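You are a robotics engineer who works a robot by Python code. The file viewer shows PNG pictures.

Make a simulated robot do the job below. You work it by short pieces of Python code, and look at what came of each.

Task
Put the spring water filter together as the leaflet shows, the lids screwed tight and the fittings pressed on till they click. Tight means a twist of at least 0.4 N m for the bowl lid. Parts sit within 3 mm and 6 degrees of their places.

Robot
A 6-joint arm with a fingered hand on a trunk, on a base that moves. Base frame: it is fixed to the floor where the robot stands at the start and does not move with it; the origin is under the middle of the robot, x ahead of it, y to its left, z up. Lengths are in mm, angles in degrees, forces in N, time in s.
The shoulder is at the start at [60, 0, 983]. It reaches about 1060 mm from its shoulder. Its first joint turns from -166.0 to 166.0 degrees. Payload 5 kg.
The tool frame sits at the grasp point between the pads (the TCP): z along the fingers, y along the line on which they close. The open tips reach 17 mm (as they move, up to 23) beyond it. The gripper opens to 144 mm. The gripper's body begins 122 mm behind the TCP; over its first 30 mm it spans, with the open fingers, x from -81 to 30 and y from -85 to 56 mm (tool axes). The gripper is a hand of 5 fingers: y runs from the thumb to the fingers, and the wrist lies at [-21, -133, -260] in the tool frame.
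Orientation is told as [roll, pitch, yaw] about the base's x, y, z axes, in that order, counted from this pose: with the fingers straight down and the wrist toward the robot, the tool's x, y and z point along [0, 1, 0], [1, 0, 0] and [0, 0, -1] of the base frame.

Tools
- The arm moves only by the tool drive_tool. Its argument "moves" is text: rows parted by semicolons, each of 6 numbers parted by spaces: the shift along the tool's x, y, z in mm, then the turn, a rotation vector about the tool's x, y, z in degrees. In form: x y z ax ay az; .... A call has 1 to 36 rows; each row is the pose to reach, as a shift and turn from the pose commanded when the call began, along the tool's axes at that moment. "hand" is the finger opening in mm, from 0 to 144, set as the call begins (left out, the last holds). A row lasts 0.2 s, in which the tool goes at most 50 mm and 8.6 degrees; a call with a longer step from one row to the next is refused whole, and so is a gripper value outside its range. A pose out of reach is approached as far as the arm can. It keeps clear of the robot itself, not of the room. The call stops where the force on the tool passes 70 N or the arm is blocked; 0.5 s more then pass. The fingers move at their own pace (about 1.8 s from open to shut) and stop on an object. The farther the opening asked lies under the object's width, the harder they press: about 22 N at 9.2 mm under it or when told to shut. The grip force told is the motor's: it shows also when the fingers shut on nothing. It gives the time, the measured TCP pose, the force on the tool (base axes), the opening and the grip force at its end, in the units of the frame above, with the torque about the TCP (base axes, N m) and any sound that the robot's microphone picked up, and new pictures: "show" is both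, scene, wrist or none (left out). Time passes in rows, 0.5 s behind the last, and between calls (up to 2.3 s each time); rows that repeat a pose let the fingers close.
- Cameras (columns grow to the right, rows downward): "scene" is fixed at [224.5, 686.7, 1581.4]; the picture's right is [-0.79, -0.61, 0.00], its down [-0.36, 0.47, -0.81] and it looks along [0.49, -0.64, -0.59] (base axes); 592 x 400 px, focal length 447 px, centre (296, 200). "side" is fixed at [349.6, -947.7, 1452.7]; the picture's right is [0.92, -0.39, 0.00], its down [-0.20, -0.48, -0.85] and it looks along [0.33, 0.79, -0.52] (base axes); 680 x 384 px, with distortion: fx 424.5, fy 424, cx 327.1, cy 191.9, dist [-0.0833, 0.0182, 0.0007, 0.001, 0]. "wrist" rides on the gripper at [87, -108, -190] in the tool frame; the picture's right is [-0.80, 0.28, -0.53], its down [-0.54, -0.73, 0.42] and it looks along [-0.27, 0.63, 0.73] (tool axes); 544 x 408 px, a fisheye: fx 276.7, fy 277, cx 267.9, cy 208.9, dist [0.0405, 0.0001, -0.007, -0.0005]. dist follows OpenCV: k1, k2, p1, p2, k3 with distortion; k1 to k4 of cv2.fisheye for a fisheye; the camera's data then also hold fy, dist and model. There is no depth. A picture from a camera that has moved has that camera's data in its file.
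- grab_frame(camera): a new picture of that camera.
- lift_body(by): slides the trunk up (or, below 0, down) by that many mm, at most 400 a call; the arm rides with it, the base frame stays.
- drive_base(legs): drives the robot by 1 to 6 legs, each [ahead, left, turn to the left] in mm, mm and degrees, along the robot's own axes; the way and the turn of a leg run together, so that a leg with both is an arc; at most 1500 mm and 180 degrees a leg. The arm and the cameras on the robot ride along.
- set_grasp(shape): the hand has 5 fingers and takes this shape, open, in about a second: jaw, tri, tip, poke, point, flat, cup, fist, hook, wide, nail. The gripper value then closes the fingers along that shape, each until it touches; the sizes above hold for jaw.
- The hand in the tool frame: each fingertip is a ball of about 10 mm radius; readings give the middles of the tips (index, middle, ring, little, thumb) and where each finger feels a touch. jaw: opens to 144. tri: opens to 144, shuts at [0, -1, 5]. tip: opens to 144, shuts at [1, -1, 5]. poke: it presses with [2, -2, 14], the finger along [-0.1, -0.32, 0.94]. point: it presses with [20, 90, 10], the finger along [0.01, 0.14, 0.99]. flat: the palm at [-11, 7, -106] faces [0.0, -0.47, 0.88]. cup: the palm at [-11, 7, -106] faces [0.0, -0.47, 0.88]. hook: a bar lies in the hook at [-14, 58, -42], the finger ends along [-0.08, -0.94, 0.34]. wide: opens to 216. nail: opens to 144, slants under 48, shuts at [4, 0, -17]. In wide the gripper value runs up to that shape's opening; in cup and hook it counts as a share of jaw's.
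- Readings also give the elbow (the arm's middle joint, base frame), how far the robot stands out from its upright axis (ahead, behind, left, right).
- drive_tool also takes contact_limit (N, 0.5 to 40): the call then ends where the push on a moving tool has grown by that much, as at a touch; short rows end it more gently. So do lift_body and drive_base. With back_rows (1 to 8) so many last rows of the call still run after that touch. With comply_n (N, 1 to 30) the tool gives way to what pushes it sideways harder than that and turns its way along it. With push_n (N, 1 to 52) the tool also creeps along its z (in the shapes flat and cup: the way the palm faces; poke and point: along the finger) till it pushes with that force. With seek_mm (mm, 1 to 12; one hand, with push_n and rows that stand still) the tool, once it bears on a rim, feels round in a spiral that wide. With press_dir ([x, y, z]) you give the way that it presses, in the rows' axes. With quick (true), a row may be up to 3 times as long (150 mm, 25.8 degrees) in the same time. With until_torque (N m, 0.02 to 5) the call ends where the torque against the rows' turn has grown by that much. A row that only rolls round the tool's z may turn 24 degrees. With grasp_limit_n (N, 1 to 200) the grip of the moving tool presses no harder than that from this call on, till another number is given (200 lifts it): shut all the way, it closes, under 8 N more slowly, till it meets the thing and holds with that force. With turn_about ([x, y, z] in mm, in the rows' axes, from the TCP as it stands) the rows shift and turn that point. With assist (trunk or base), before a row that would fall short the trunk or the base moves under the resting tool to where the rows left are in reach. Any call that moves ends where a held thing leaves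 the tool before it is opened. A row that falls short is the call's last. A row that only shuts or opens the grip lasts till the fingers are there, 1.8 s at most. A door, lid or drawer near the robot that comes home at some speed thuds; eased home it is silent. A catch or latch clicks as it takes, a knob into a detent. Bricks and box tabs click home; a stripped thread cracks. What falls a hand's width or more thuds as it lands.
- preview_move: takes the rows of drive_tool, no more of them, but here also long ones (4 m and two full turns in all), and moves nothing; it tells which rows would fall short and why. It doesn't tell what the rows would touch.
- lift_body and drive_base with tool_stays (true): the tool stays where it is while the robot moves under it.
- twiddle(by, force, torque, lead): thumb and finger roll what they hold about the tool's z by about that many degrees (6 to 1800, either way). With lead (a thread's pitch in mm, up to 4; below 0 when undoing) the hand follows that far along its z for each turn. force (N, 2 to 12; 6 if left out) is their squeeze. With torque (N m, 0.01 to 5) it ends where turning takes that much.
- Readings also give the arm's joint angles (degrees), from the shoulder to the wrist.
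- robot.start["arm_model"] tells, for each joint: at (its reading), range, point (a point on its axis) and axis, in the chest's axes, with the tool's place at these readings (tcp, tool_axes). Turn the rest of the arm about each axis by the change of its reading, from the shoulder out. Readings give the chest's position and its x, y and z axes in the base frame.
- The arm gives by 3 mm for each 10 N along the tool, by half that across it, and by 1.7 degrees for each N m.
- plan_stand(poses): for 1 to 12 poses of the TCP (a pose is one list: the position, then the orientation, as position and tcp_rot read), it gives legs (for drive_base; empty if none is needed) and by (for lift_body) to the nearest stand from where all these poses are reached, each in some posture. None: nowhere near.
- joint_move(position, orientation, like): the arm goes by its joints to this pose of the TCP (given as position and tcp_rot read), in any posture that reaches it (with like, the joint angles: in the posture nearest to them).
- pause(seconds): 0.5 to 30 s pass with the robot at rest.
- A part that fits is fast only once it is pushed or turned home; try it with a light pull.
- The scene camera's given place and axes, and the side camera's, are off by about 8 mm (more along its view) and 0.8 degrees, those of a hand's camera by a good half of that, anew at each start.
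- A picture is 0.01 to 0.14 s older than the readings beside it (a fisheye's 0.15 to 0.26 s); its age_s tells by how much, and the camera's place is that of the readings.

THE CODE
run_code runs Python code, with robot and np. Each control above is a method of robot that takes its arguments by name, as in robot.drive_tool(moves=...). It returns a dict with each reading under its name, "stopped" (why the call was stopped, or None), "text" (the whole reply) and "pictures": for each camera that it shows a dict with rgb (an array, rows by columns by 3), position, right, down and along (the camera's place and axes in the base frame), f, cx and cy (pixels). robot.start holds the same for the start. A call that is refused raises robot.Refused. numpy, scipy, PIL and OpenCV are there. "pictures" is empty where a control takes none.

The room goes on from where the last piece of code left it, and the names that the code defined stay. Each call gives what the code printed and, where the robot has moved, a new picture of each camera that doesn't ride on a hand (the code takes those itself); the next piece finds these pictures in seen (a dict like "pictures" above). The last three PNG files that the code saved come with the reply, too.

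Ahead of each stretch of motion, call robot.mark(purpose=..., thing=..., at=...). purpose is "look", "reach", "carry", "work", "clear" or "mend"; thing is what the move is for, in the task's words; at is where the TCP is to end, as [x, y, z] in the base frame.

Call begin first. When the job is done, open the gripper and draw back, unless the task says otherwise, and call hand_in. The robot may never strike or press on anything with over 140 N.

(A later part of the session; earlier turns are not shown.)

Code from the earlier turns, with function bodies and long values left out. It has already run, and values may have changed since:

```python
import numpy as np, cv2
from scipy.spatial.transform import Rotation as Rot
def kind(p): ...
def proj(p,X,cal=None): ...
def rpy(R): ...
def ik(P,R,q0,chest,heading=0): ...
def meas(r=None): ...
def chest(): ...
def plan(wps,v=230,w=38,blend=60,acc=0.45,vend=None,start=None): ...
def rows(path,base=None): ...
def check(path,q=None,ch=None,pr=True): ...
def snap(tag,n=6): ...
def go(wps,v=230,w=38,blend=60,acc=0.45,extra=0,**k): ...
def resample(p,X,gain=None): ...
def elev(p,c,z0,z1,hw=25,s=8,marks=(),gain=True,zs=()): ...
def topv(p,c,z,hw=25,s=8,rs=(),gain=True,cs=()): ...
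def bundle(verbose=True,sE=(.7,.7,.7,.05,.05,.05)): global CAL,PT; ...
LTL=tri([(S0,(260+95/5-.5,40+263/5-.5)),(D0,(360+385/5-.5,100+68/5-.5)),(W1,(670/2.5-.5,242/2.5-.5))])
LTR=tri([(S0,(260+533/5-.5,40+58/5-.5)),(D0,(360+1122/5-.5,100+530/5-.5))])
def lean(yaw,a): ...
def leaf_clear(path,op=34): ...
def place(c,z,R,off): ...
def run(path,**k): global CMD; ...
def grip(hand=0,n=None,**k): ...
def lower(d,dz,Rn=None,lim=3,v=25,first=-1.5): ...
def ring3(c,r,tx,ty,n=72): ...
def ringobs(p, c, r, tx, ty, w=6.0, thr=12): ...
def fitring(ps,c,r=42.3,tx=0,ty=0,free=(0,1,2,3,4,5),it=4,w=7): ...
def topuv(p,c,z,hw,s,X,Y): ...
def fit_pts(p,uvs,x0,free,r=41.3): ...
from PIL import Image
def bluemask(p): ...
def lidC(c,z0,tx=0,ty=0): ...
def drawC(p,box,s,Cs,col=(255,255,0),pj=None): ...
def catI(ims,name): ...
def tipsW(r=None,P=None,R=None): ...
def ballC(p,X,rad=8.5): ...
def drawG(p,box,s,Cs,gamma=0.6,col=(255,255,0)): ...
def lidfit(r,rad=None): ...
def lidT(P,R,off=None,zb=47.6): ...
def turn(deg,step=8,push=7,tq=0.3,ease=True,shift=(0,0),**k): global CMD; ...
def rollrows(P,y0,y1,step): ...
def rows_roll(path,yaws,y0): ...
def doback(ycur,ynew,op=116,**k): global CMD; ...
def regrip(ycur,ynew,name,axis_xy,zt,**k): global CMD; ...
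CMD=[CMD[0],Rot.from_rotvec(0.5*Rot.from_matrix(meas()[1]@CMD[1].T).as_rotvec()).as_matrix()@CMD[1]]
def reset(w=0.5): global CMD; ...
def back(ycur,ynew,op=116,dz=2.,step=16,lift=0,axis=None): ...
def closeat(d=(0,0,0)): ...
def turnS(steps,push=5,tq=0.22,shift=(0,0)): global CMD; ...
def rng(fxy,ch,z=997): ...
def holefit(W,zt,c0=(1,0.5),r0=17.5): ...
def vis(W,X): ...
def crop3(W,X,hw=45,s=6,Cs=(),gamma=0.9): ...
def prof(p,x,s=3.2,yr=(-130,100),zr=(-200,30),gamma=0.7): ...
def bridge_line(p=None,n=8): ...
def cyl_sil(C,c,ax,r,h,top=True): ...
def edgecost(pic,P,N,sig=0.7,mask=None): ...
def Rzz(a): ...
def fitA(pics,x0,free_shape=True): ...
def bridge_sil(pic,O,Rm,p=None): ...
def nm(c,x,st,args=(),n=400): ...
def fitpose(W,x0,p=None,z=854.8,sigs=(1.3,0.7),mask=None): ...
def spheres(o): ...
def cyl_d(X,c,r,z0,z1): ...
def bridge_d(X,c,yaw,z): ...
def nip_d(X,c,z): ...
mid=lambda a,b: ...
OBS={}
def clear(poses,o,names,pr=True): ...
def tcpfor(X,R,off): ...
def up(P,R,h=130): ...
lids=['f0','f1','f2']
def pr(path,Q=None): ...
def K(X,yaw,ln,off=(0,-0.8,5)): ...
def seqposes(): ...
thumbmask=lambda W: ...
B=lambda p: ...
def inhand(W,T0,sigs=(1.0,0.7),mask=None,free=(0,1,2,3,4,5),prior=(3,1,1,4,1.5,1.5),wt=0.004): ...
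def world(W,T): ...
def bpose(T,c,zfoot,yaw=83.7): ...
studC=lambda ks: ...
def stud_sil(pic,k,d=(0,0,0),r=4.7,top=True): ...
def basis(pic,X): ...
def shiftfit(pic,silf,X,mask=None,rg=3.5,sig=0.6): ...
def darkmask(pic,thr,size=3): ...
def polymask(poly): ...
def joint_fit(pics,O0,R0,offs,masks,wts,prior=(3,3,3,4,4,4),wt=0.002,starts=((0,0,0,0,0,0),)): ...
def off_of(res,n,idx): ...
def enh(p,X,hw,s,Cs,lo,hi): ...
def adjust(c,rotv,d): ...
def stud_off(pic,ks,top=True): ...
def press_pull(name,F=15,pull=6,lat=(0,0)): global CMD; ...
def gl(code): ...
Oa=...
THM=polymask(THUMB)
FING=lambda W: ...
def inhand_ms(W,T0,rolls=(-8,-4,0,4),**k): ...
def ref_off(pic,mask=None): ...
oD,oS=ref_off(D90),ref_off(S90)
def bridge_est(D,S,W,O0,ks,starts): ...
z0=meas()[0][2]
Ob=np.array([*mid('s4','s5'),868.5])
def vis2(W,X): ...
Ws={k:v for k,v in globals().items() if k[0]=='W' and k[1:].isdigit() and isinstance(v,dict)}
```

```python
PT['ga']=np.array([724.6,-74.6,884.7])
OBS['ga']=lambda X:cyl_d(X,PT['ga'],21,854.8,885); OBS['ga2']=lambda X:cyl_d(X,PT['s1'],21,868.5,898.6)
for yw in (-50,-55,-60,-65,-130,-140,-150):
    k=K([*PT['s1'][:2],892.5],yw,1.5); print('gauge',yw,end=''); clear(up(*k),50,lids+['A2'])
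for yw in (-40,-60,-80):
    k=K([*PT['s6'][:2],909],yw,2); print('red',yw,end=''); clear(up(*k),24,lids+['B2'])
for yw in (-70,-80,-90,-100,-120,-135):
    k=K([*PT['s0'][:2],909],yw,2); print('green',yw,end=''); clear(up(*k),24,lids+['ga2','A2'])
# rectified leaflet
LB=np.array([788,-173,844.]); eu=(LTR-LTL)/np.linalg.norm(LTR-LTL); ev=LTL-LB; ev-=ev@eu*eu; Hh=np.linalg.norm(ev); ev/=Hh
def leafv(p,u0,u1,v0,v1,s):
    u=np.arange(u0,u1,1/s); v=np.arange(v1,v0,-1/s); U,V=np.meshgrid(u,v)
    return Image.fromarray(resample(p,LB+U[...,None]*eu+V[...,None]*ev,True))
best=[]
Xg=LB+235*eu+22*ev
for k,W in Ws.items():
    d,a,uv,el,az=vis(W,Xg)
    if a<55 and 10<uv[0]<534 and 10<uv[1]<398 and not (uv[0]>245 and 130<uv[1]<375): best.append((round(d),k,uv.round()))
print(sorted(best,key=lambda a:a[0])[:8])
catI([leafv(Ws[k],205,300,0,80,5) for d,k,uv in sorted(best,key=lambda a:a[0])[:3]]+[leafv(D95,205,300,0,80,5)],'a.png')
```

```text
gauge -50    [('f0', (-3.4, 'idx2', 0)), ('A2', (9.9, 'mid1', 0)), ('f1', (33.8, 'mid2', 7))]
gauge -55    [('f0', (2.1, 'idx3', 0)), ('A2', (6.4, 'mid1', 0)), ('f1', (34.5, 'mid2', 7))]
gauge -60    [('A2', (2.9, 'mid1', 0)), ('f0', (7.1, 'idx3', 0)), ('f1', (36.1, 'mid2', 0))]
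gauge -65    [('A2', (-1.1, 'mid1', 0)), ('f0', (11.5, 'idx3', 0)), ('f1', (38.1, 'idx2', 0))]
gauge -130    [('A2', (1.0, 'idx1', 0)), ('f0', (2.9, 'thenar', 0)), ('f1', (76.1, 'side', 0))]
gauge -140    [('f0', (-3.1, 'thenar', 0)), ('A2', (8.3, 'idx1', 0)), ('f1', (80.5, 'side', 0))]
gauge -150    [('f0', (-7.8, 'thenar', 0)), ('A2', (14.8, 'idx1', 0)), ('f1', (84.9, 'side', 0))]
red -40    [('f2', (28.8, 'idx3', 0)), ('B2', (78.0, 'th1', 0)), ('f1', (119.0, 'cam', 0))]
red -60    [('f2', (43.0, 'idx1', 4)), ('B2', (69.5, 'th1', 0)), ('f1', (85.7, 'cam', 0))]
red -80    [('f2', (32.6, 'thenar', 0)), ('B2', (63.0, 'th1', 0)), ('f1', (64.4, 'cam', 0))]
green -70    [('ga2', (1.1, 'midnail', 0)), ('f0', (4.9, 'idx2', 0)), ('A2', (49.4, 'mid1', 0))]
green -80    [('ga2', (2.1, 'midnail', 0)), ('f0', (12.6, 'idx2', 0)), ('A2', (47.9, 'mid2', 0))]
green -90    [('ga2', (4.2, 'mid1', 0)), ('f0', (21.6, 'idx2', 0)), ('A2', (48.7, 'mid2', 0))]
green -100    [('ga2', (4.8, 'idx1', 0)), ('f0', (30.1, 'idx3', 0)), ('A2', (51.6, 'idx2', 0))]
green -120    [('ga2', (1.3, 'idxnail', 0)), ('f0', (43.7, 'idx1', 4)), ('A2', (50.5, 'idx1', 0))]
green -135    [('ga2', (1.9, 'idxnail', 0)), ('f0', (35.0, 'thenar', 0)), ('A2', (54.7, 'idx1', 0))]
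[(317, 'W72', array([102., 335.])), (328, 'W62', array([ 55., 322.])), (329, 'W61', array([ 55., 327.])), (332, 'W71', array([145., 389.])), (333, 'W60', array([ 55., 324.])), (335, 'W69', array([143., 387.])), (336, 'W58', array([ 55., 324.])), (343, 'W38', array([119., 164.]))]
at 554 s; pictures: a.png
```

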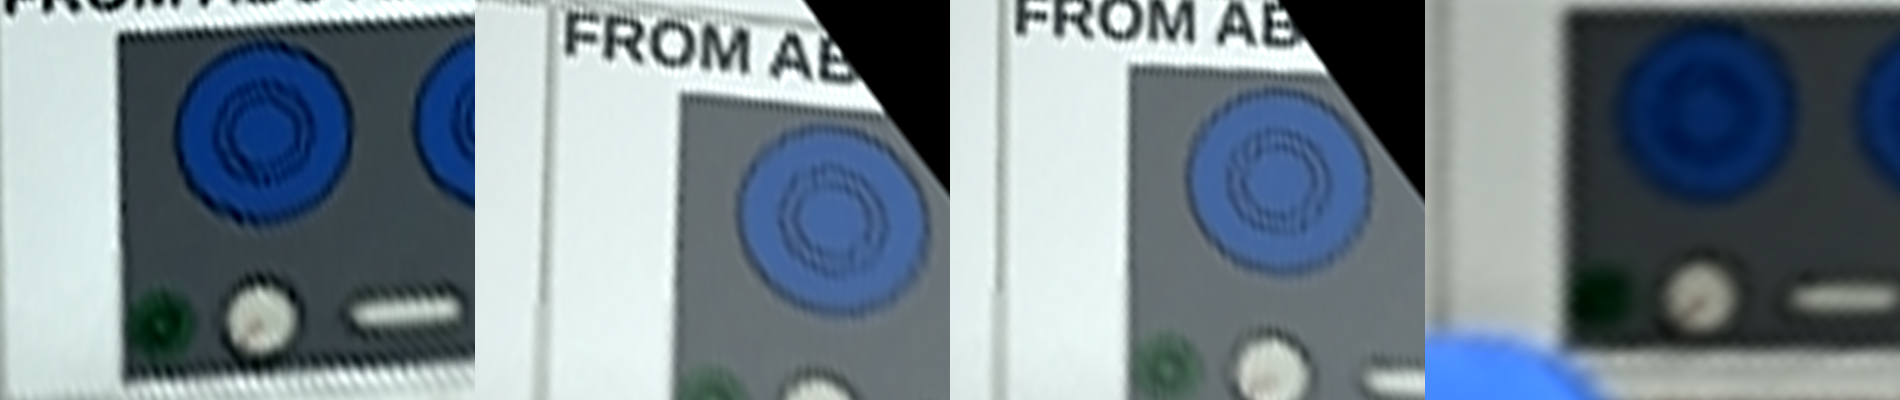

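```python
for ln in (1.7,4,6):
  for yw in (-56,-59,-62):
    k=K([*PT['s1'][:2],893.3],yw,ln); print('gauge',ln,yw,end=''); clear(up(*k),47,lids+['A2'])
for yw in (20,35,50,70,84,-140,-155,-170,-185):
    k=K([*PT['s0'][:2],892],yw,3); print('green',yw,end=''); clear(up(*k),25,lids+['ga2','A2'])
ch=chest(); print(ch)
for nmz,k in [('gauge pick',K([*PT['ga'][:2],879.5],-58,3)),('gauge place',K([*PT['s1'][:2],893.3],-59,3)),('red pick',K([*PT['red'][:2],878],-45,3)),('red place',K([*PT['s6'][:2],892],-50,3)),('grn pick -60',K([*PT['grn'][:2],878],-60,3)),('grn pick -80',K([*PT['grn'][:2],878],-80,3)),('green -140',K([*PT['s0'][:2],892],-140,3)),('green -155',K([*PT['s0'][:2],892],-155,3)),('green -170',K([*PT['s0'][:2],892],-170,3))]:
    for dz in (0,70):
        q,e=ik(k[0]+[0,0,dz],k[1],np.array([10,10,0,100,-55,70,60.]),ch); print(nmz,dz,q[[0,1,3,4,5,6]].round(0),round(e,1))
```

```text
gauge 1.7 -56    [('f0', (3.2, 'idx3', 0)), ('A2', (5.7, 'mid1', 0)), ('f1', (35.9, 'mid2', 0))]
gauge 1.7 -59    [('A2', (3.7, 'mid1', 0)), ('f0', (6.2, 'idx3', 0)), ('f1', (36.9, 'mid2', 7))]
gauge 1.7 -62    [('A2', (1.3, 'mid1', 0)), ('f0', (9.0, 'idx3', 0)), ('f1', (38.1, 'mid2', 0))]
gauge 4 -56    [('f0', (3.4, 'idx2', 0)), ('A2', (5.8, 'mid1', 0)), ('f1', (37.9, 'mid2', 7))]
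gauge 4 -59    [('A2', (3.9, 'mid1', 0)), ('f0', (6.4, 'idx3', 0)), ('f1', (38.8, 'mid2', 0))]
gauge 4 -62    [('A2', (1.6, 'mid1', 0)), ('f0', (9.2, 'idx3', 0)), ('f1', (40.1, 'mid2', 7))]
gauge 6 -56    [('f0', (3.5, 'idx2', 0)), ('A2', (5.9, 'mid1', 0)), ('f1', (39.7, 'mid2', 6))]
gauge 6 -59    [('A2', (4.0, 'mid1', 0)), ('f0', (6.6, 'idx3', 5)), ('f1', (40.6, 'mid2', 0))]
gauge 6 -62    [('A2', (1.8, 'mid1', 0)), ('f0', (9.4, 'idx3', 4)), ('f1', (41.8, 'mid2', 0))]
green 20    [('f0', (-4.2, 'lit', 0)), ('ga2', (16.0, 'th1', 0)), ('A2', (63.7, 'lit2', 0))]
green 35    [('f0', (-10.7, 'shell', 0)), ('ga2', (8.9, 'th1', 0)), ('A2', (70.5, 'th1', 0))]
green 50    [('f0', (-10.8, 'shell', 0)), ('ga2', (2.3, 'th1', 0)), ('A2', (62.1, 'th1', 0))]
green 70    [('ga2', (-4.3, 'th1', 0)), ('f0', (-3.7, 'shell', 0)), ('A2', (54.6, 'th1', 0))]
green 84    [('ga2', (-5.8, 'th1', 0)), ('f0', (-0.7, 'shell', 0)), ('A2', (53.0, 'th1', 0))]
green -140    [('ga2', (-6.3, 'idx1', 0)), ('f0', (28.8, 'thenar', 0)), ('A2', (53.1, 'idx2', 0))]
green -155    [('ga2', (1.9, 'idx1', 0)), ('f0', (17.6, 'thenar', 0)), ('A2', (62.5, 'idx1', 0))]
green -170    [('f0', (8.0, 'thenar', 0)), ('ga2', (8.5, 'idx1', 0)), ('A2', (72.3, 'idx1', 0))]
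green -185    [('f0', (1.7, 'thenar', 0)), ('ga2', (15.5, 'idx1', 0)), ('f1', (70.7, 'cam', 0))]
[ 42.7 -80.5 923.3]
gauge pick 0 [-13.  17.  94. -64.  72.  70.] 0.0
gauge pick 70 [-13.  15.  87. -64.  81.  60.] 0.0
gauge place 0 [  9.  -9. 122. -57.  54.  60.] 0.0
gauge place 70 [  9. -11. 115. -54.  64.  49.] 0.0
red pick 0 [-19.  18.  93. -62.  67.  66.] 0.0
red pick 70 [-19.  16.  86. -61.  76.  56.] 0.0
red place 0 [ 50.  11. 101.  -8.  33.  -8.] 0.0
red place 70 [ 50.   8.  94. -11.  44. -11.] 0.0
grn pick -60 0 [-26.  29.  78. -68.  89.  72.] 0.0
grn pick -60 70 [-26.  27.  70. -70.  98.  62.] 0.0
grn pick -80 0 [-26.  38.  63. -74. 112.  73.] 0.0
grn pick -80 70 [-26.  38.  54. -81. 123.  61.] 0.0
green -140 0 [  1.  22.  86. -72. 129.  93.] 0.0
green -140 70 [  1.  20.  79. -85. 145.  78.] 0.0
green -155 0 [  4.  26.  80. -74. 141.  96.] 0.0
green -155 70 [  4.  25.  72. -95. 164.  73.] 0.0
green -170 0 [  7.  30.  75. -75. 151.  99.] 0.0
green -170 70 [  7.  25.  72. -87. 164.  86.] 14.4
at 554 s; pictures: none, as the robot has not moved
```

```python
def K2(X,yaw,ln,st,off=(0,-0.8,5)):
    R=lean(yaw,ln)@Rot.from_euler('y',st,degrees=True).as_matrix(); return (tcpfor(X,R,off),R)
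for st in (0,4,7):
  for yw in (-50,-53,-56):
    k=K2([*PT['s1'][:2],893],yw,2,st); print('gauge',st,yw,end=''); clear(up(*k),47,lids+['A2'])
L=[]
for yw in range(-20,45,6):
  for ln in (3,7,11):
    for st in (0,-4,-8):
      k=K2([*PT['s0'][:2],892],yw,ln,st); c=clear(up(*k)[::2],25,['f0','ga2'],pr=False); L.append((c[0][1][0],yw,ln,st,c[0][0],c[0][1][1],c[1][1][0]))
for ln in (3,7,11):
  for st in (0,-4,-8): print(max(l for l in L if l[2]==ln and l[3]==st))
```

```text
gauge 0 -50    [('f0', (-3.2, 'idx2', 0)), ('A2', (9.9, 'mid1', 0)), ('f1', (35.2, 'mid2', 7))]
gauge 0 -53    [('f0', (0.1, 'idx2', 7)), ('A2', (7.8, 'mid1', 0)), ('f1', (35.5, 'mid2', 0))]
gauge 0 -56    [('f0', (3.3, 'idx3', 6)), ('A2', (5.7, 'mid1', 0)), ('f1', (36.2, 'mid2', 7))]
gauge 4 -50    [('f0', (0.0, 'idx2', 0)), ('A2', (9.8, 'mid1', 0)), ('f1', (34.8, 'mid2', 7))]
gauge 4 -53    [('f0', (3.2, 'idx2', 8)), ('A2', (7.7, 'mid1', 0)), ('f1', (35.4, 'mid2', 7))]
gauge 4 -56    [('A2', (5.6, 'mid1', 0)), ('f0', (6.2, 'idx2', 10)), ('f1', (36.3, 'mid2', 0))]
gauge 7 -50    [('f0', (1.9, 'idx2', 10)), ('A2', (9.8, 'mid1', 0)), ('f1', (34.5, 'mid2', 0))]
gauge 7 -53    [('f0', (4.4, 'idx1', 11)), ('A2', (7.7, 'mid1', 0)), ('f1', (35.3, 'mid2', 0))]
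gauge 7 -56    [('A2', (5.6, 'mid1', 0)), ('f0', (6.9, 'idx1', 12)), ('f1', (36.5, 'mid2', 7))]
(5.9, 4, 3, 0, 'f0', 'ring', 21.0)
(10.4, 4, 3, -4, 'f0', 'mid2', 20.9)
(13.4, 4, 3, -8, 'f0', 'mid2', 20.9)
(11.0, 10, 7, 0, 'f0', 'lit', 20.2)
(14.5, 10, 7, -4, 'f0', 'lit', 20.3)
(18.9, 10, 7, -8, 'f0', 'lit', 20.3)
(15.1, 10, 11, 0, 'f0', 'mid2', 20.2)
(18.2, 10, 11, -4, 'f0', 'mid2', 20.2)
(20.3, 10, 11, -8, 'ga2', 'th1', 21.3)
at 554 s; pictures: none, as the robot has not moved
```

```python
PG,RG_=K2([*PT['ga'][:2],879.5],-54,2,4)
P0=meas()[0]-[0,0,1.5]; Rc=CMD[1].copy()
start=(CMD[0]+[0,0,-2.5],Rc)
w1=[(P0+[-2,0,34],Rc,12),(P0+[-24,22,64],lean(-10,6))]
p1=plan(w1,v=170,start=start); clear(p1,21,lids+['A2','B2'])
w2=[((545,-250,985),lean(-38,3),60),((640,-125,975),lean(-50,2),50),(PG+[-6,-4,62],RG_,22),(PG+[0,0,34],RG_)]
p2=plan(w2,v=200,start=p1[-1]); cl=clear(p2,54,lids+['A2','B2','red','ga']); Q=check(p1+p2); print(Q[:,1].min(),leaf_clear(p2,54).min())
pv=robot.preview_move(moves=rows([start]+p1+p2))['text']; print(pv)
if pv.startswith('every row') and cl[0][1][0]>8:
    robot.mark(purpose='clear',thing='second bridge',at=p1[-1][0].round(0).tolist())
    r=run([start]*3+p1,hand=21)
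    reset(0.5)
    robot.mark(purpose='reach',thing='gauge',at=PG.round(0).tolist())
    r=go(w2,v=200,hand=54)
    snap(96,6)
    catI([topv(W96,PT['ga'][:2],884.7,hw=30,s=12,rs=(20.8,)),crop3(W96,PT['ga'],70,5)],'a.png')
    catI([enh(D96,Ob+[0,50,20],45,8,[bridge_sil(D96,Ob,Rzz(83.7))[0]+oD,bridge_sil(D96,Oa,Rzz(83.7))[0]+oD],40,220),enh(S96,Ob+[0,50,20],30,12,[bridge_sil(S96,Ob,Rzz(83.7))[0]+oS,bridge_sil(S96,Oa,Rzz(83.7))[0]+oS],40,220)],'b.png')
```

```text
[('B2', (6.0, 'idx1', 0)), ('f1', (8.2, 'idx2', 0)), ('f2', (13.3, 'mid2', 0))]
    [('f0', (-8.1, 'idx2', 6)), ('f1', (9.8, 'idx2', 1)), ('ga', (23.3, 'th1', 13))]
rows 19 err 0.0 maxstep [ 9.  5.  0.  5. 16.  5. 23.] min q5 44 min q3 95 end [-11.  12.   0.  96. -59.  67.  66.]
-18.970174851223316 72.0
every row is in reach
fingertips at the last pose, as now bent (base frame): [[743.0, -81.0, 917.0], [723.0, -96.0, 915.0], [684.0, -93.0, 1010.0], [670.0, -103.0, 1016.0], [715.0, -63.0, 916.0]]
at 554 s; pictures: scene, side
```

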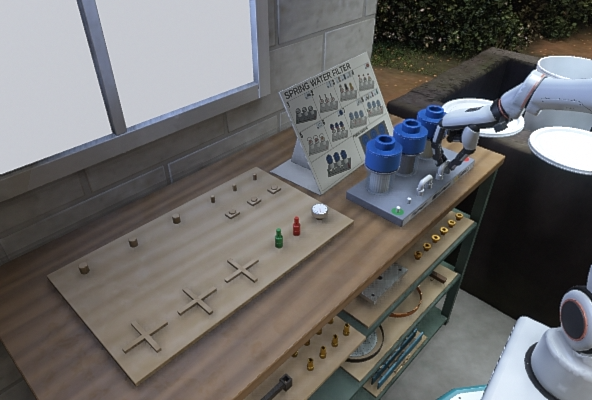

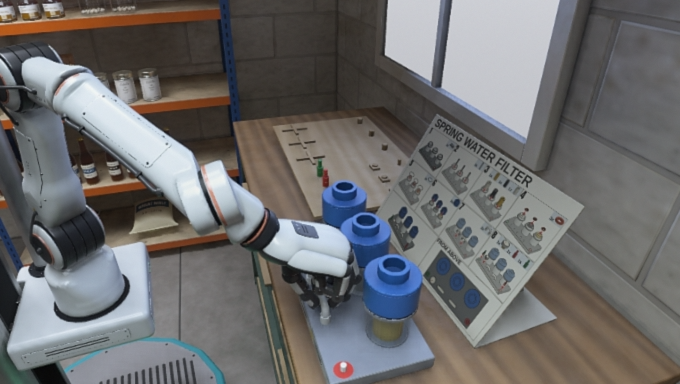

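```python
w1=[(P0+[-2,0,34],Rc,12),(P0+[-26,22,72],lean(-10,6))]
p1=plan(w1,v=170,start=start); clear(p1,21,lids+['A2','B2'])
w2=[((538,-200,1005),lean(-42,3),60),((650,-95,985),lean(-52,2),50),(PG+[-6,-2,62],RG_,22),(PG+[0,0,34],RG_)]
p2=plan(w2,v=200,start=p1[-1]); cl=clear(p2,54,lids+['A2','B2','red','ga']); Q=check(p1+p2); print(Q[:,1].min(),leaf_clear(p2,54).min())
pv=robot.preview_move(moves=rows([start]+p1+p2))['text']; print(pv)
if pv.startswith('every row') and cl[0][1][0]>8:
    robot.mark(purpose='clear',thing='second bridge',at=p1[-1][0].round(0).tolist())
    r=run([start]*3+p1,hand=21)
    reset(0.5)
    robot.mark(purpose='reach',thing='gauge',at=PG.round(0).tolist())
    r=go(w2,v=200,hand=54)
    snap(96,6)
    catI([topv(W96,PT['ga'][:2],884.7,hw=30,s=12,rs=(20.8,)),crop3(W96,PT['ga'],70,5)],'a.png')
    catI([enh(D96,Ob+[0,50,20],45,8,[bridge_sil(D96,Ob,Rzz(83.7))[0]+oD,bridge_sil(D96,Oa,Rzz(83.7))[0]+oD],40,220),enh(S96,Ob+[0,50,20],30,12,[bridge_sil(S96,Ob,Rzz(83.7))[0]+oS,bridge_sil(S96,Oa,Rzz(83.7))[0]+oS],40,220)],'b.png')
```

```text
[('B2', (6.2, 'idx1', 0)), ('f1', (8.3, 'idx2', 0)), ('f2', (13.3, 'mid2', 0))]
    [('f1', (15.9, 'idx2', 1)), ('f0', (22.0, 'idx1', 6)), ('ga', (23.3, 'th1', 14))]
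rows 20 err 0.0 maxstep [ 9.  6.  0.  5. 15.  7. 21.] min q5 46 min q3 95 end [-11.  12.   0.  96. -59.  67.  66.]
-22.4076284139198 72.0
every row is in reach
fingertips at the last pose, as now bent (base frame): [[743.0, -81.0, 917.0], [723.0, -96.0, 915.0], [684.0, -93.0, 1010.0], [670.0, -103.0, 1016.0], [715.0, -63.0, 916.0]]
ok | t=556.5 position=[515.4, -418.3, 984.6] tcp_rot=[0.3, -6.1, -10.1] contact_f=[0.6, 0.4, 0.0] wrist_tor=[-0.03, 0.02, -0.03] opening=20.7 grip_forc=0.1 {}
    reset [ 516.3 -418.7  984.2] [  0.26  -6.11 -10.08]
ok | t=560.7 position=[725.9, -75.3, 918.4] tcp_rot=[4.0, -1.9, -53.8] contact_f=[0.4, -0.6, -1.1] wrist_tor=[0.01, -0.01, -0.01] opening=53.6 grip_forc=0.1 {}
    cmd [724.7 -75.3 918.5] [  4.  -2. -54.] | cam-cmd [1.4 0.6 1.3] [0.09 0.08 0.08] read-cmd [ 1.2  0.  -0.1]
at 561 s; pictures: scene, side, a.png, b.png
```

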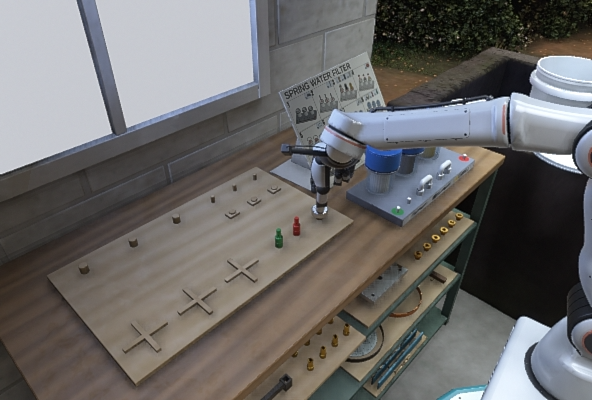

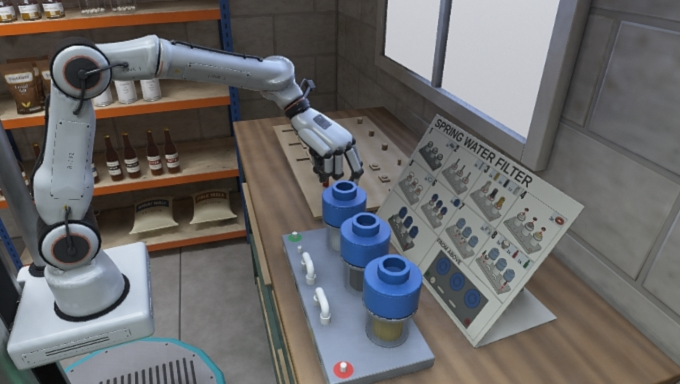

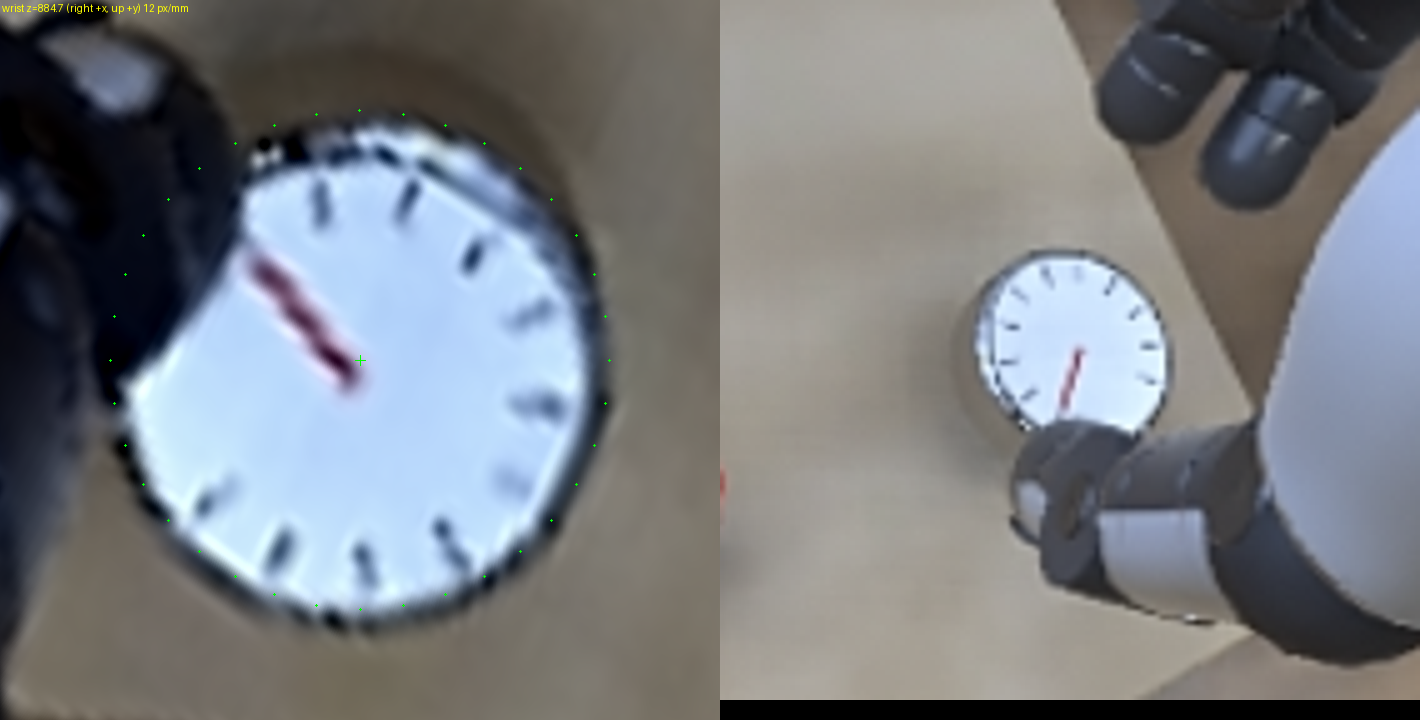

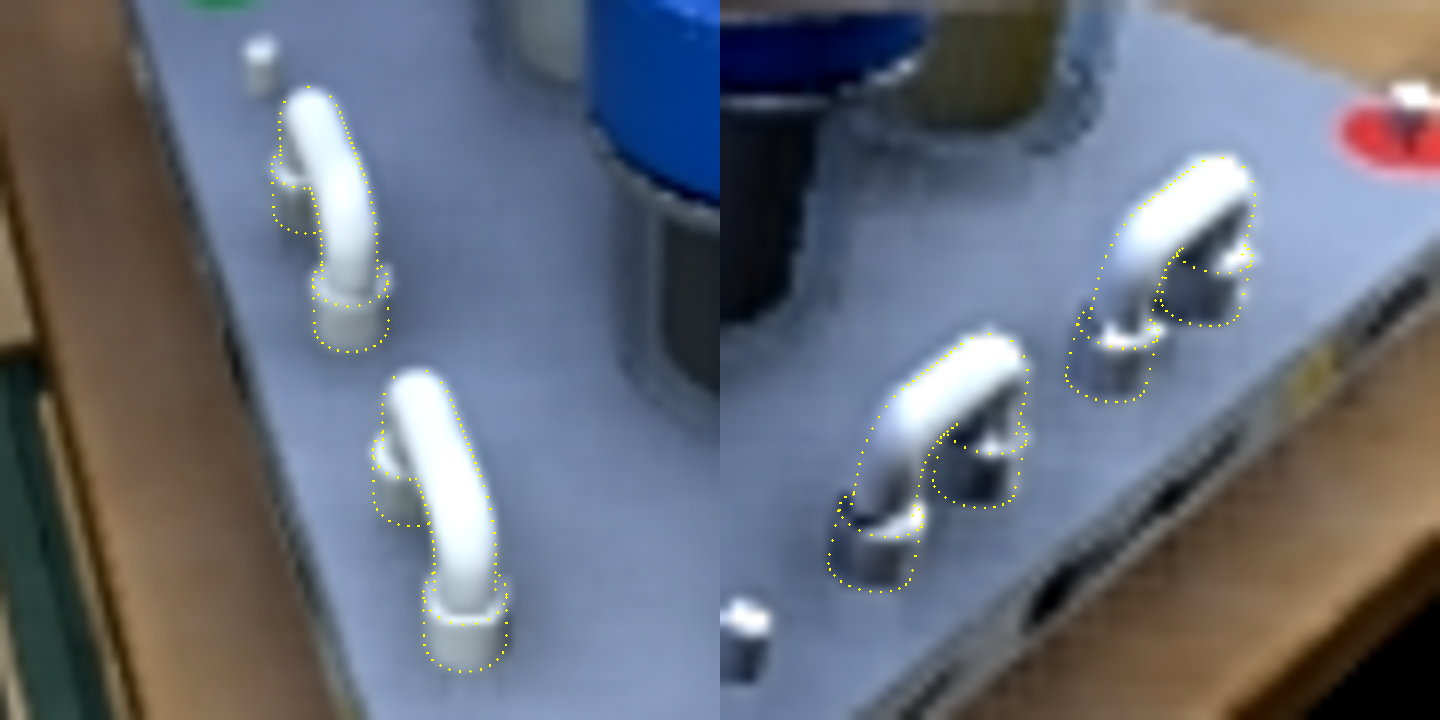

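```python
reset(0.7)
PG,RG_=K2([724.5,-75.2,880.0],-54,2,4,off=(0.3,1.0,5))
r=go([(PG+[0,0,22],RG_),(PG,RG_)],v=60,blend=8)
snap(97,3)
r=grip(0,n=4,grasp_limit_n=10); print(lidfit(r))
snap(98,5)
catI([topv(W97,PT['ga'][:2],884.7,hw=30,s=10,rs=(20.8,)),topv(W98,PT['ga'][:2],884.7,hw=30,s=10,rs=(20.8,)),crop3(W98,PT['ga'],55,6)],'a.png')
catI([elev(S96,PT['ga'][:2],840,910,hw=32,s=9,marks=(21,9)),elev(S98,PT['ga'][:2],840,910,hw=32,s=9,marks=(21,9)),elev(W98,PT['ga'][:2],820,920,hw=32,s=7,marks=(21,9))],'b.png')
```

```text
reset [726.1 -74.9 919.4] [  3.99  -1.88 -53.88]
ok | t=562.2 position=[723.6, -75.6, 883.3] tcp_rot=[3.8, -1.9, -54.3] contact_f=[-0.5, -0.2, 0.4] wrist_tor=[0.02, 0.02, 0.0] opening=53.6 grip_forc=0.1 {}
    cmd [723.3 -74.6 884.9] [  4.  -2. -54.] | cam-cmd [-0.2 -1.4 -2.9] [ 0.03  0.18 -0.41] read-cmd [ 0.3 -1.  -1.6]
ok | t=564.1 position=[723.5, -75.5, 883.2] tcp_rot=[4.0, -1.9, -54.4] contact_f=[-0.6, 0.4, -0.5] wrist_tor=[0.01, 0.01, 0.02] opening=34.8 grip_forc=7.0 {'mean force': [0.0, 0.02, 0.22], 'touch': [[10.3, 18.8, 4.9], [-7.6, 17.3, 5.5], None, None, [2.0, -22.0, 4.0]]}
    tips [[12.8, 24.9, 5.1], [-12.0, 24.4, 4.9], [-34.6, -9.8, -86.0], [-51.5, -9.2, -95.2], [0.4, -29.8, 4.4]]
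(array([ 0.92, -1.16]), np.float64(28.64223967229752))
at 564 s; pictures: scene, side, a.png, b.png
```

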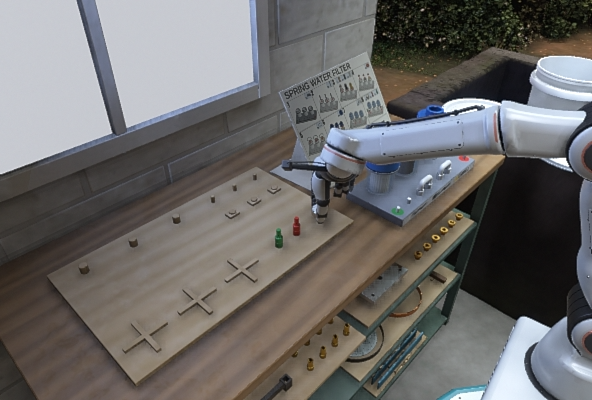

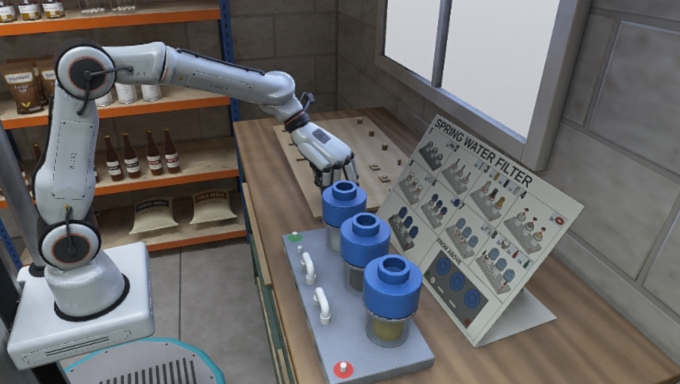

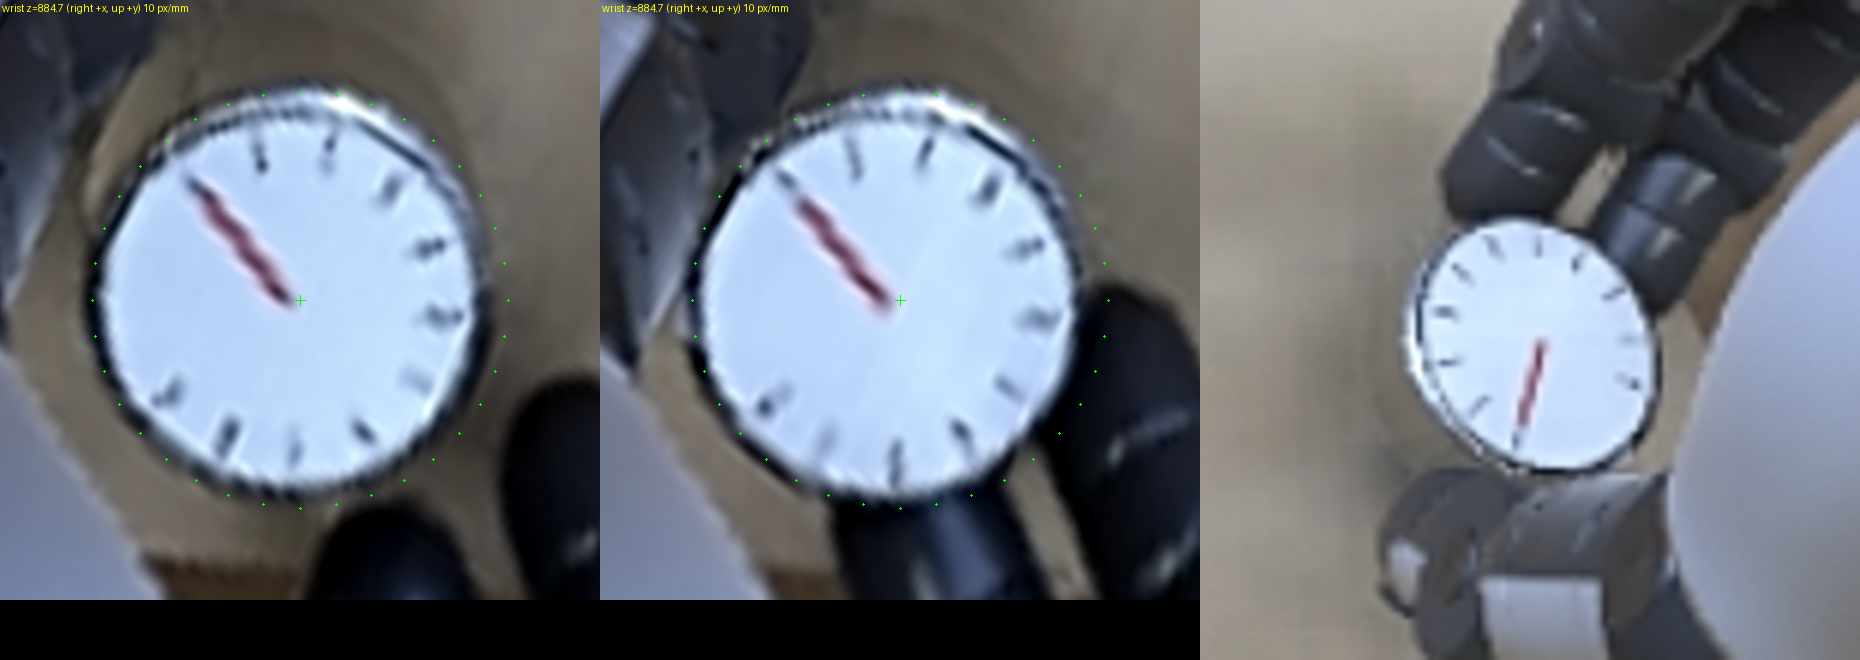

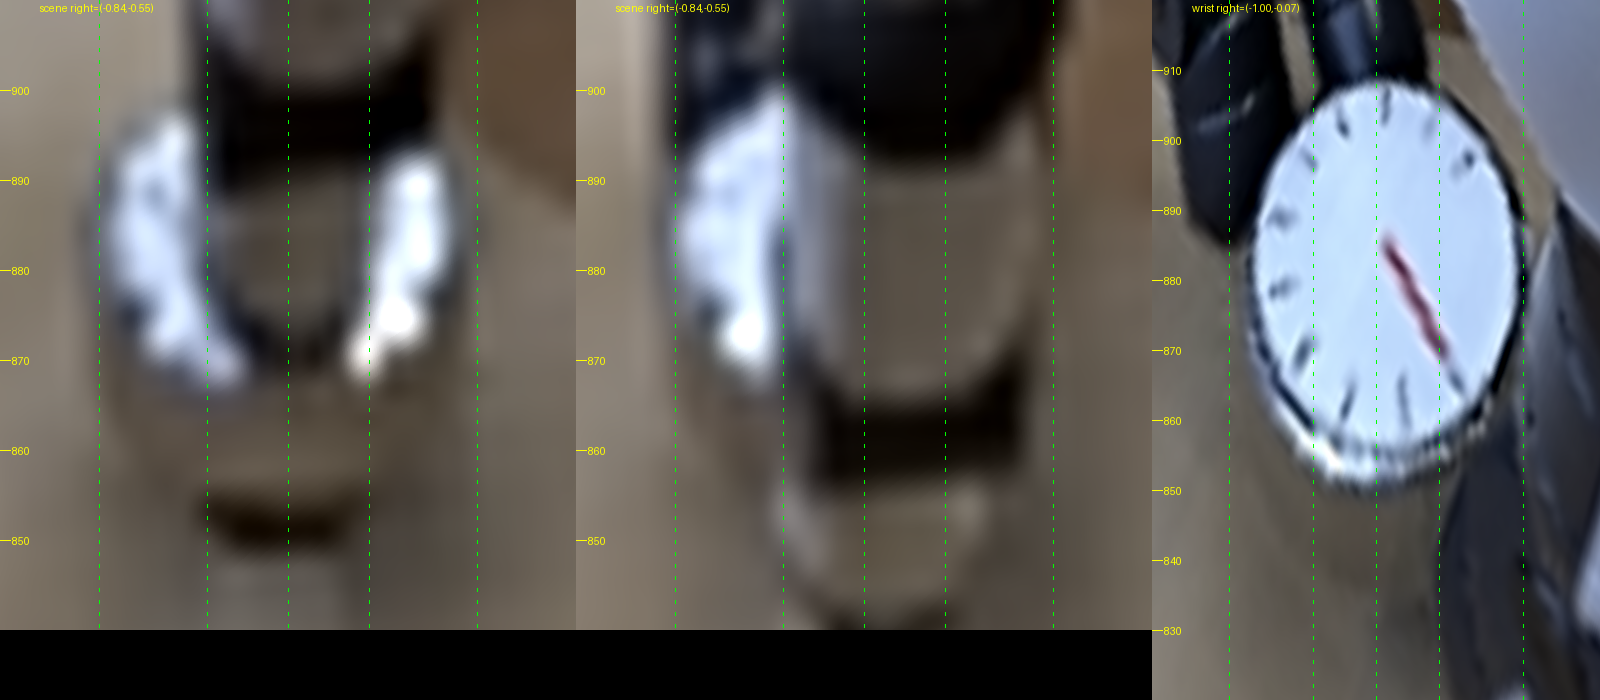

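```python
reset(0.5); P0=CMD[0].copy(); Rg=CMD[1].copy()
GO=np.array([0.9,-1.3,5.]); zfoot=(P0+Rg@GO)[2]-854.8; print('ball centres above foot',zfoot)
Rh=Rzz(-1.2)@Rg
Ph=tcpfor([*PT['s1'][:2],886.7+zfoot],Rh,GO); print(Ph,rpy(Rh))
wps=[(P0+[0,0,62],Rg,30),((590,-135,950),None,50),(Ph+[-16,32,26],Rh,22),(Ph+[-3,4,12],Rh,8),(Ph,Rh)]
path=plan(wps,v=170); Q=check(path); print(Q[:,1].min()); cl=clear(path,36,lids+['A2','red'])
clear([(Ph+[0,0,-z],Rh) for z in (0,10,18)],36,lids+['A2'])
pv=robot.preview_move(moves=rows(path))['text']; print(pv)
if pv.startswith('every row') and cl[0][1][0]>5:
    robot.mark(purpose='carry',thing='gauge',at=(Ph+[0,0,-18]).round(0).tolist())
    r=go(wps,v=170)
    snap(99,10)
    Image.fromarray(W99['rgb']).resize((1088,816),Image.LANCZOS).save('b.png')
    catI([elev(D99,PT['s1'][:2],855,935,hw=35,s=9,marks=(21,9)),elev(S99,PT['s1'][:2],855,935,hw=35,s=9,marks=(21,9))],'a.png')
    catI([crop3(W98,PT['ga'],55,6),drawG(W99,tuple(np.r_[proj(W98,PT['ga'])[0].round().astype(int)-55,proj(W98,PT['ga'])[0].round().astype(int)+55]),6,[stud_sil(W99,'s1')[0]],gamma=0.9),topv(W99,PT['s0'][:2],881.7,hw=16,s=14,rs=(5,))],'c.png')
```

```text
reset [723.3 -75.8 882.6] [  3.93  -1.88 -54.41]
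ball centres above foot 22.82247306305544
[ 567.12 -256.87  914.49] [  3.93  -1.88 -55.61]
rows 13 err 0.0 maxstep [5. 5. 0. 5. 3. 4. 4.] min q5 49 min q3 96 end [ 13. -12.   0. 123. -48.  49.  51.]
-16.201132618714063
    [('f0', (7.1, 'idx2', 12)), ('A2', (9.3, 'mid1', 12)), ('f1', (39.3, 'mid2', 12))]
    [('A2', (4.7, 'mid1', 2)), ('f0', (7.1, 'idx2', 0)), ('f1', (39.3, 'mid2', 2))]
every row is in reach
fingertips at the last pose, as now bent (base frame): [[593.0, -270.0, 911.0], [572.0, -284.0, 910.0], [527.0, -269.0, 998.0], [513.0, -279.0, 1006.0], [551.0, -231.0, 910.0]]
ok | t=568.0 position=[567.4, -254.6, 915.0] tcp_rot=[3.8, -2.2, -55.3] contact_f=[-0.1, 0.5, -0.4] wrist_tor=[0.0, -0.02, -0.01] opening=33.7 grip_forc=6.8 {'touch': [[9.1, 17.7, 5.4], [-7.2, 17.2, 6.4], None, None, [0.1, -22.1, 3.5]]}
    cmd [ 567.1 -256.9  914.5] [  3.93  -1.88 -55.61] | cam-cmd [0.1 0.1 0.2] [-0.28  0.08  0.33] read-cmd [0.3 2.3 0.5]
at 568 s; pictures: scene, side, b.png, a.png, c.png
```

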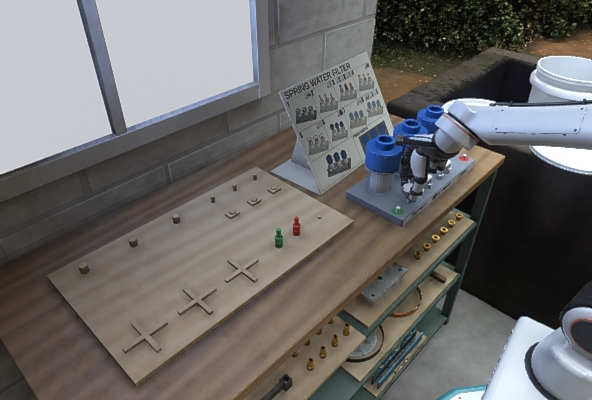

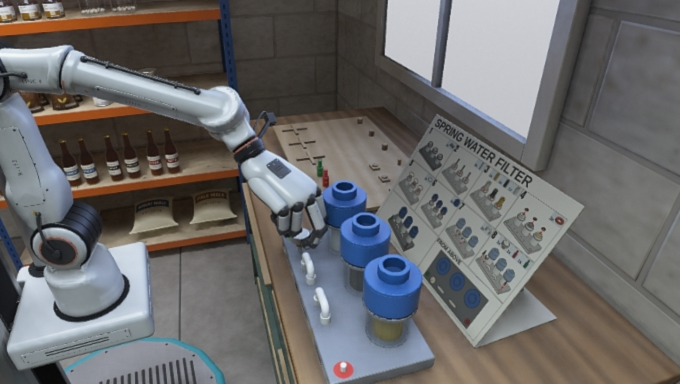

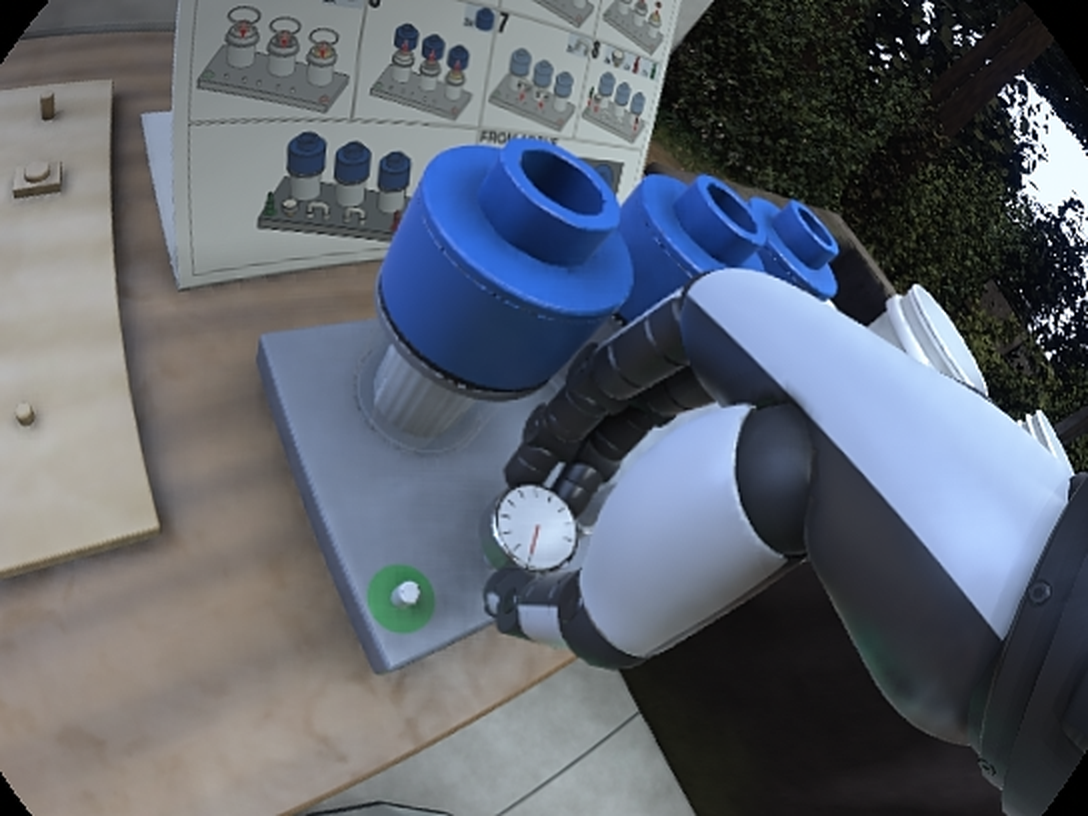

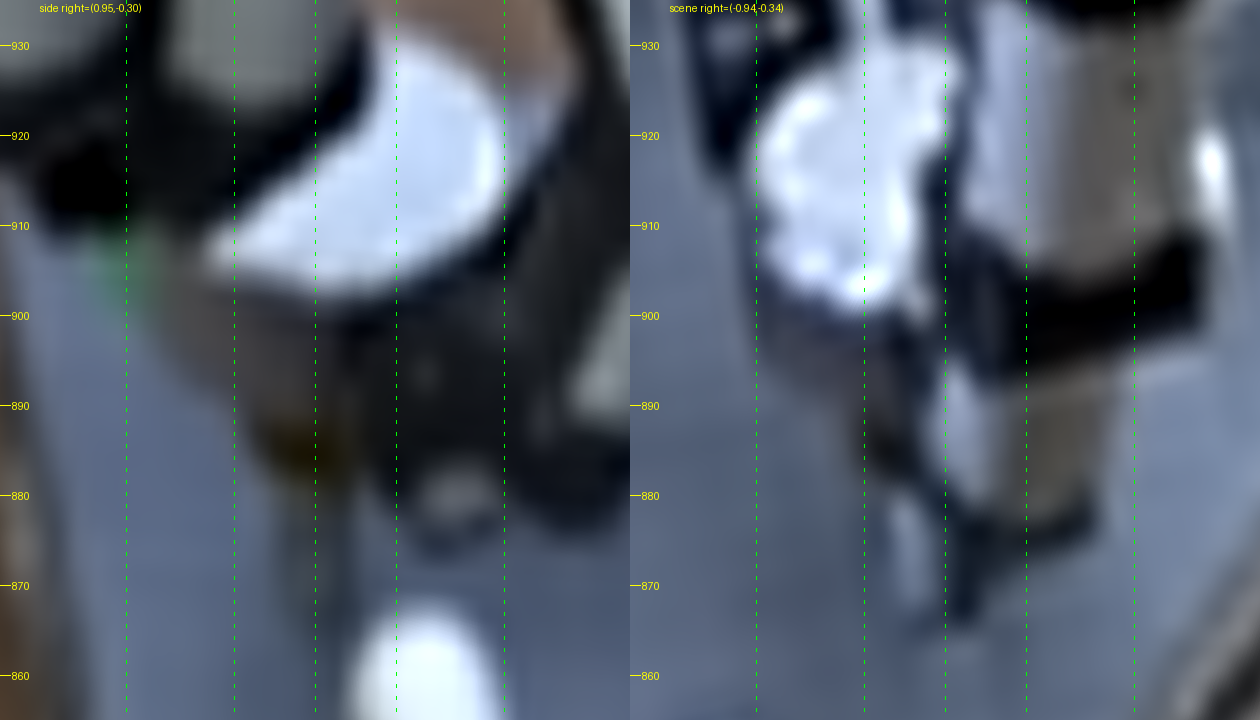

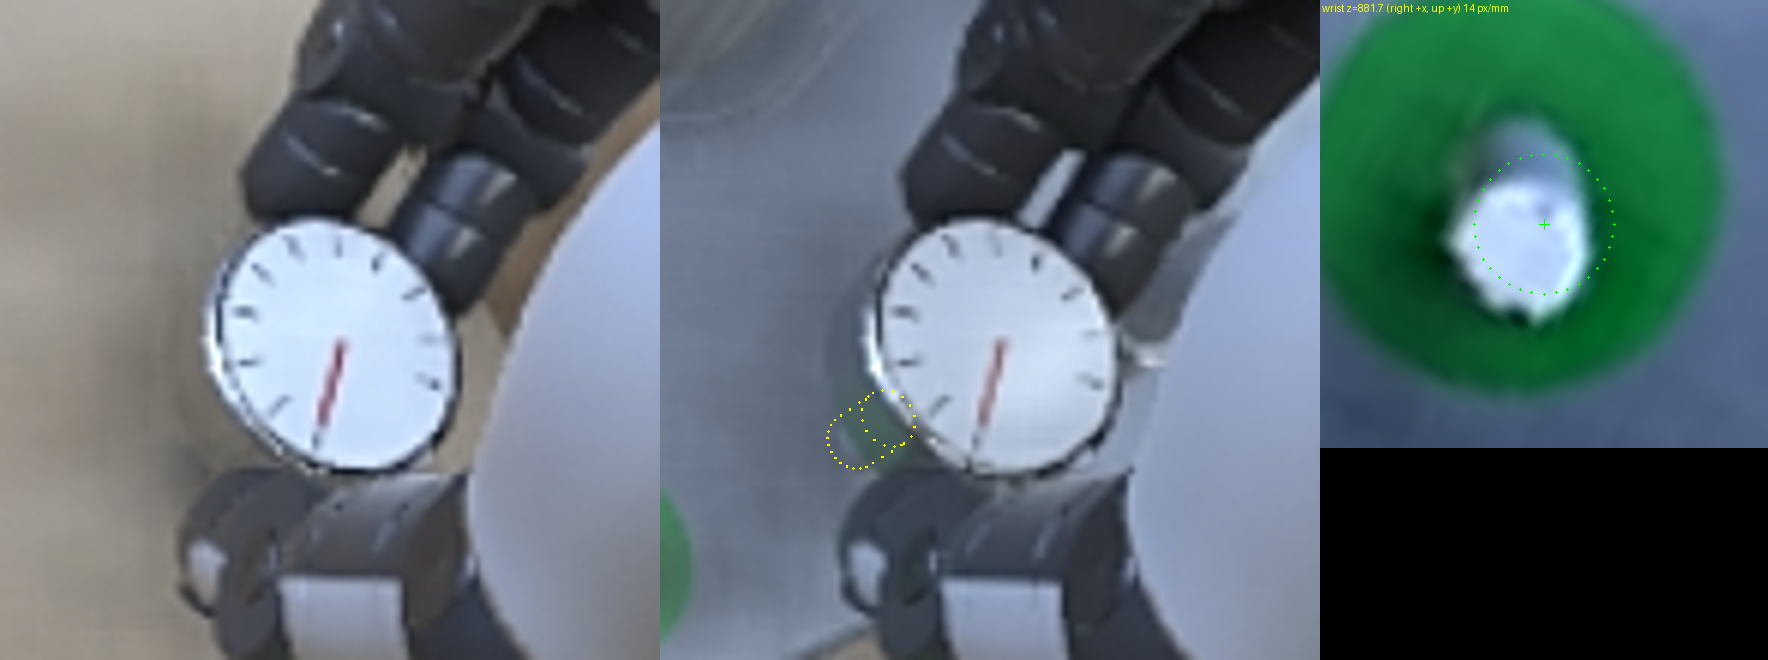

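```python
z0=meas()[0][2]
r=lower((-1.5,-1.5),-23,lim=5,v=13,first=-0.8)
print('went down %.1f'%(z0-meas()[0][2]))
snap(100,8)
catI([elev(D100,PT['s1'][:2],845,925,hw=35,s=9,marks=(21,9)),elev(S100,PT['s1'][:2],845,925,hw=35,s=9,marks=(21,9))],'a.png')
bx=tuple(np.r_[proj(W98,PT['ga'])[0].round().astype(int)-55,proj(W98,PT['ga'])[0].round().astype(int)+55])
catI([drawG(W99,bx,6,[],gamma=0.9),drawG(W100,bx,6,[stud_sil(W100,'s1')[0]],gamma=0.9),topv(W100,PT['s0'][:2],881.7,hw=16,s=14,rs=(5,))],'c.png')
```

```text
STOP stopped in row 6: the force on the tool changed by as much as was asked; the commanded pose now lies on the row's line, as far along as the tool got | t=569.8 position=[566.0, -257.5, 907.4] tcp_rot=[3.7, -1.8, -55.3] contact_f=[-1.4, 2.7, -0.5] wrist_tor=[0.06, 0.02, 0.02] opening=32.8 grip_forc=9.4 {'touch': [[9.8, 16.9, 4.8], [-9.2, 16.7, 4.7], None, None, [-0.5, -21.9, 4.8]], 'stopped in row 6': "the force on the tool changed by as much as was asked; the commanded pose now lies on the row's line, as far along as the tool got"}
    cmd [ 565.7 -258.1  907.4] [  3.86  -1.94 -55.5 ] | cam-cmd [1.6 0.3 0.4] [-0.04  0.04  0.25] read-cmd [0.3 0.6 0. ]
went down 7.6
at 570 s; pictures: scene, side, a.png, c.png
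```

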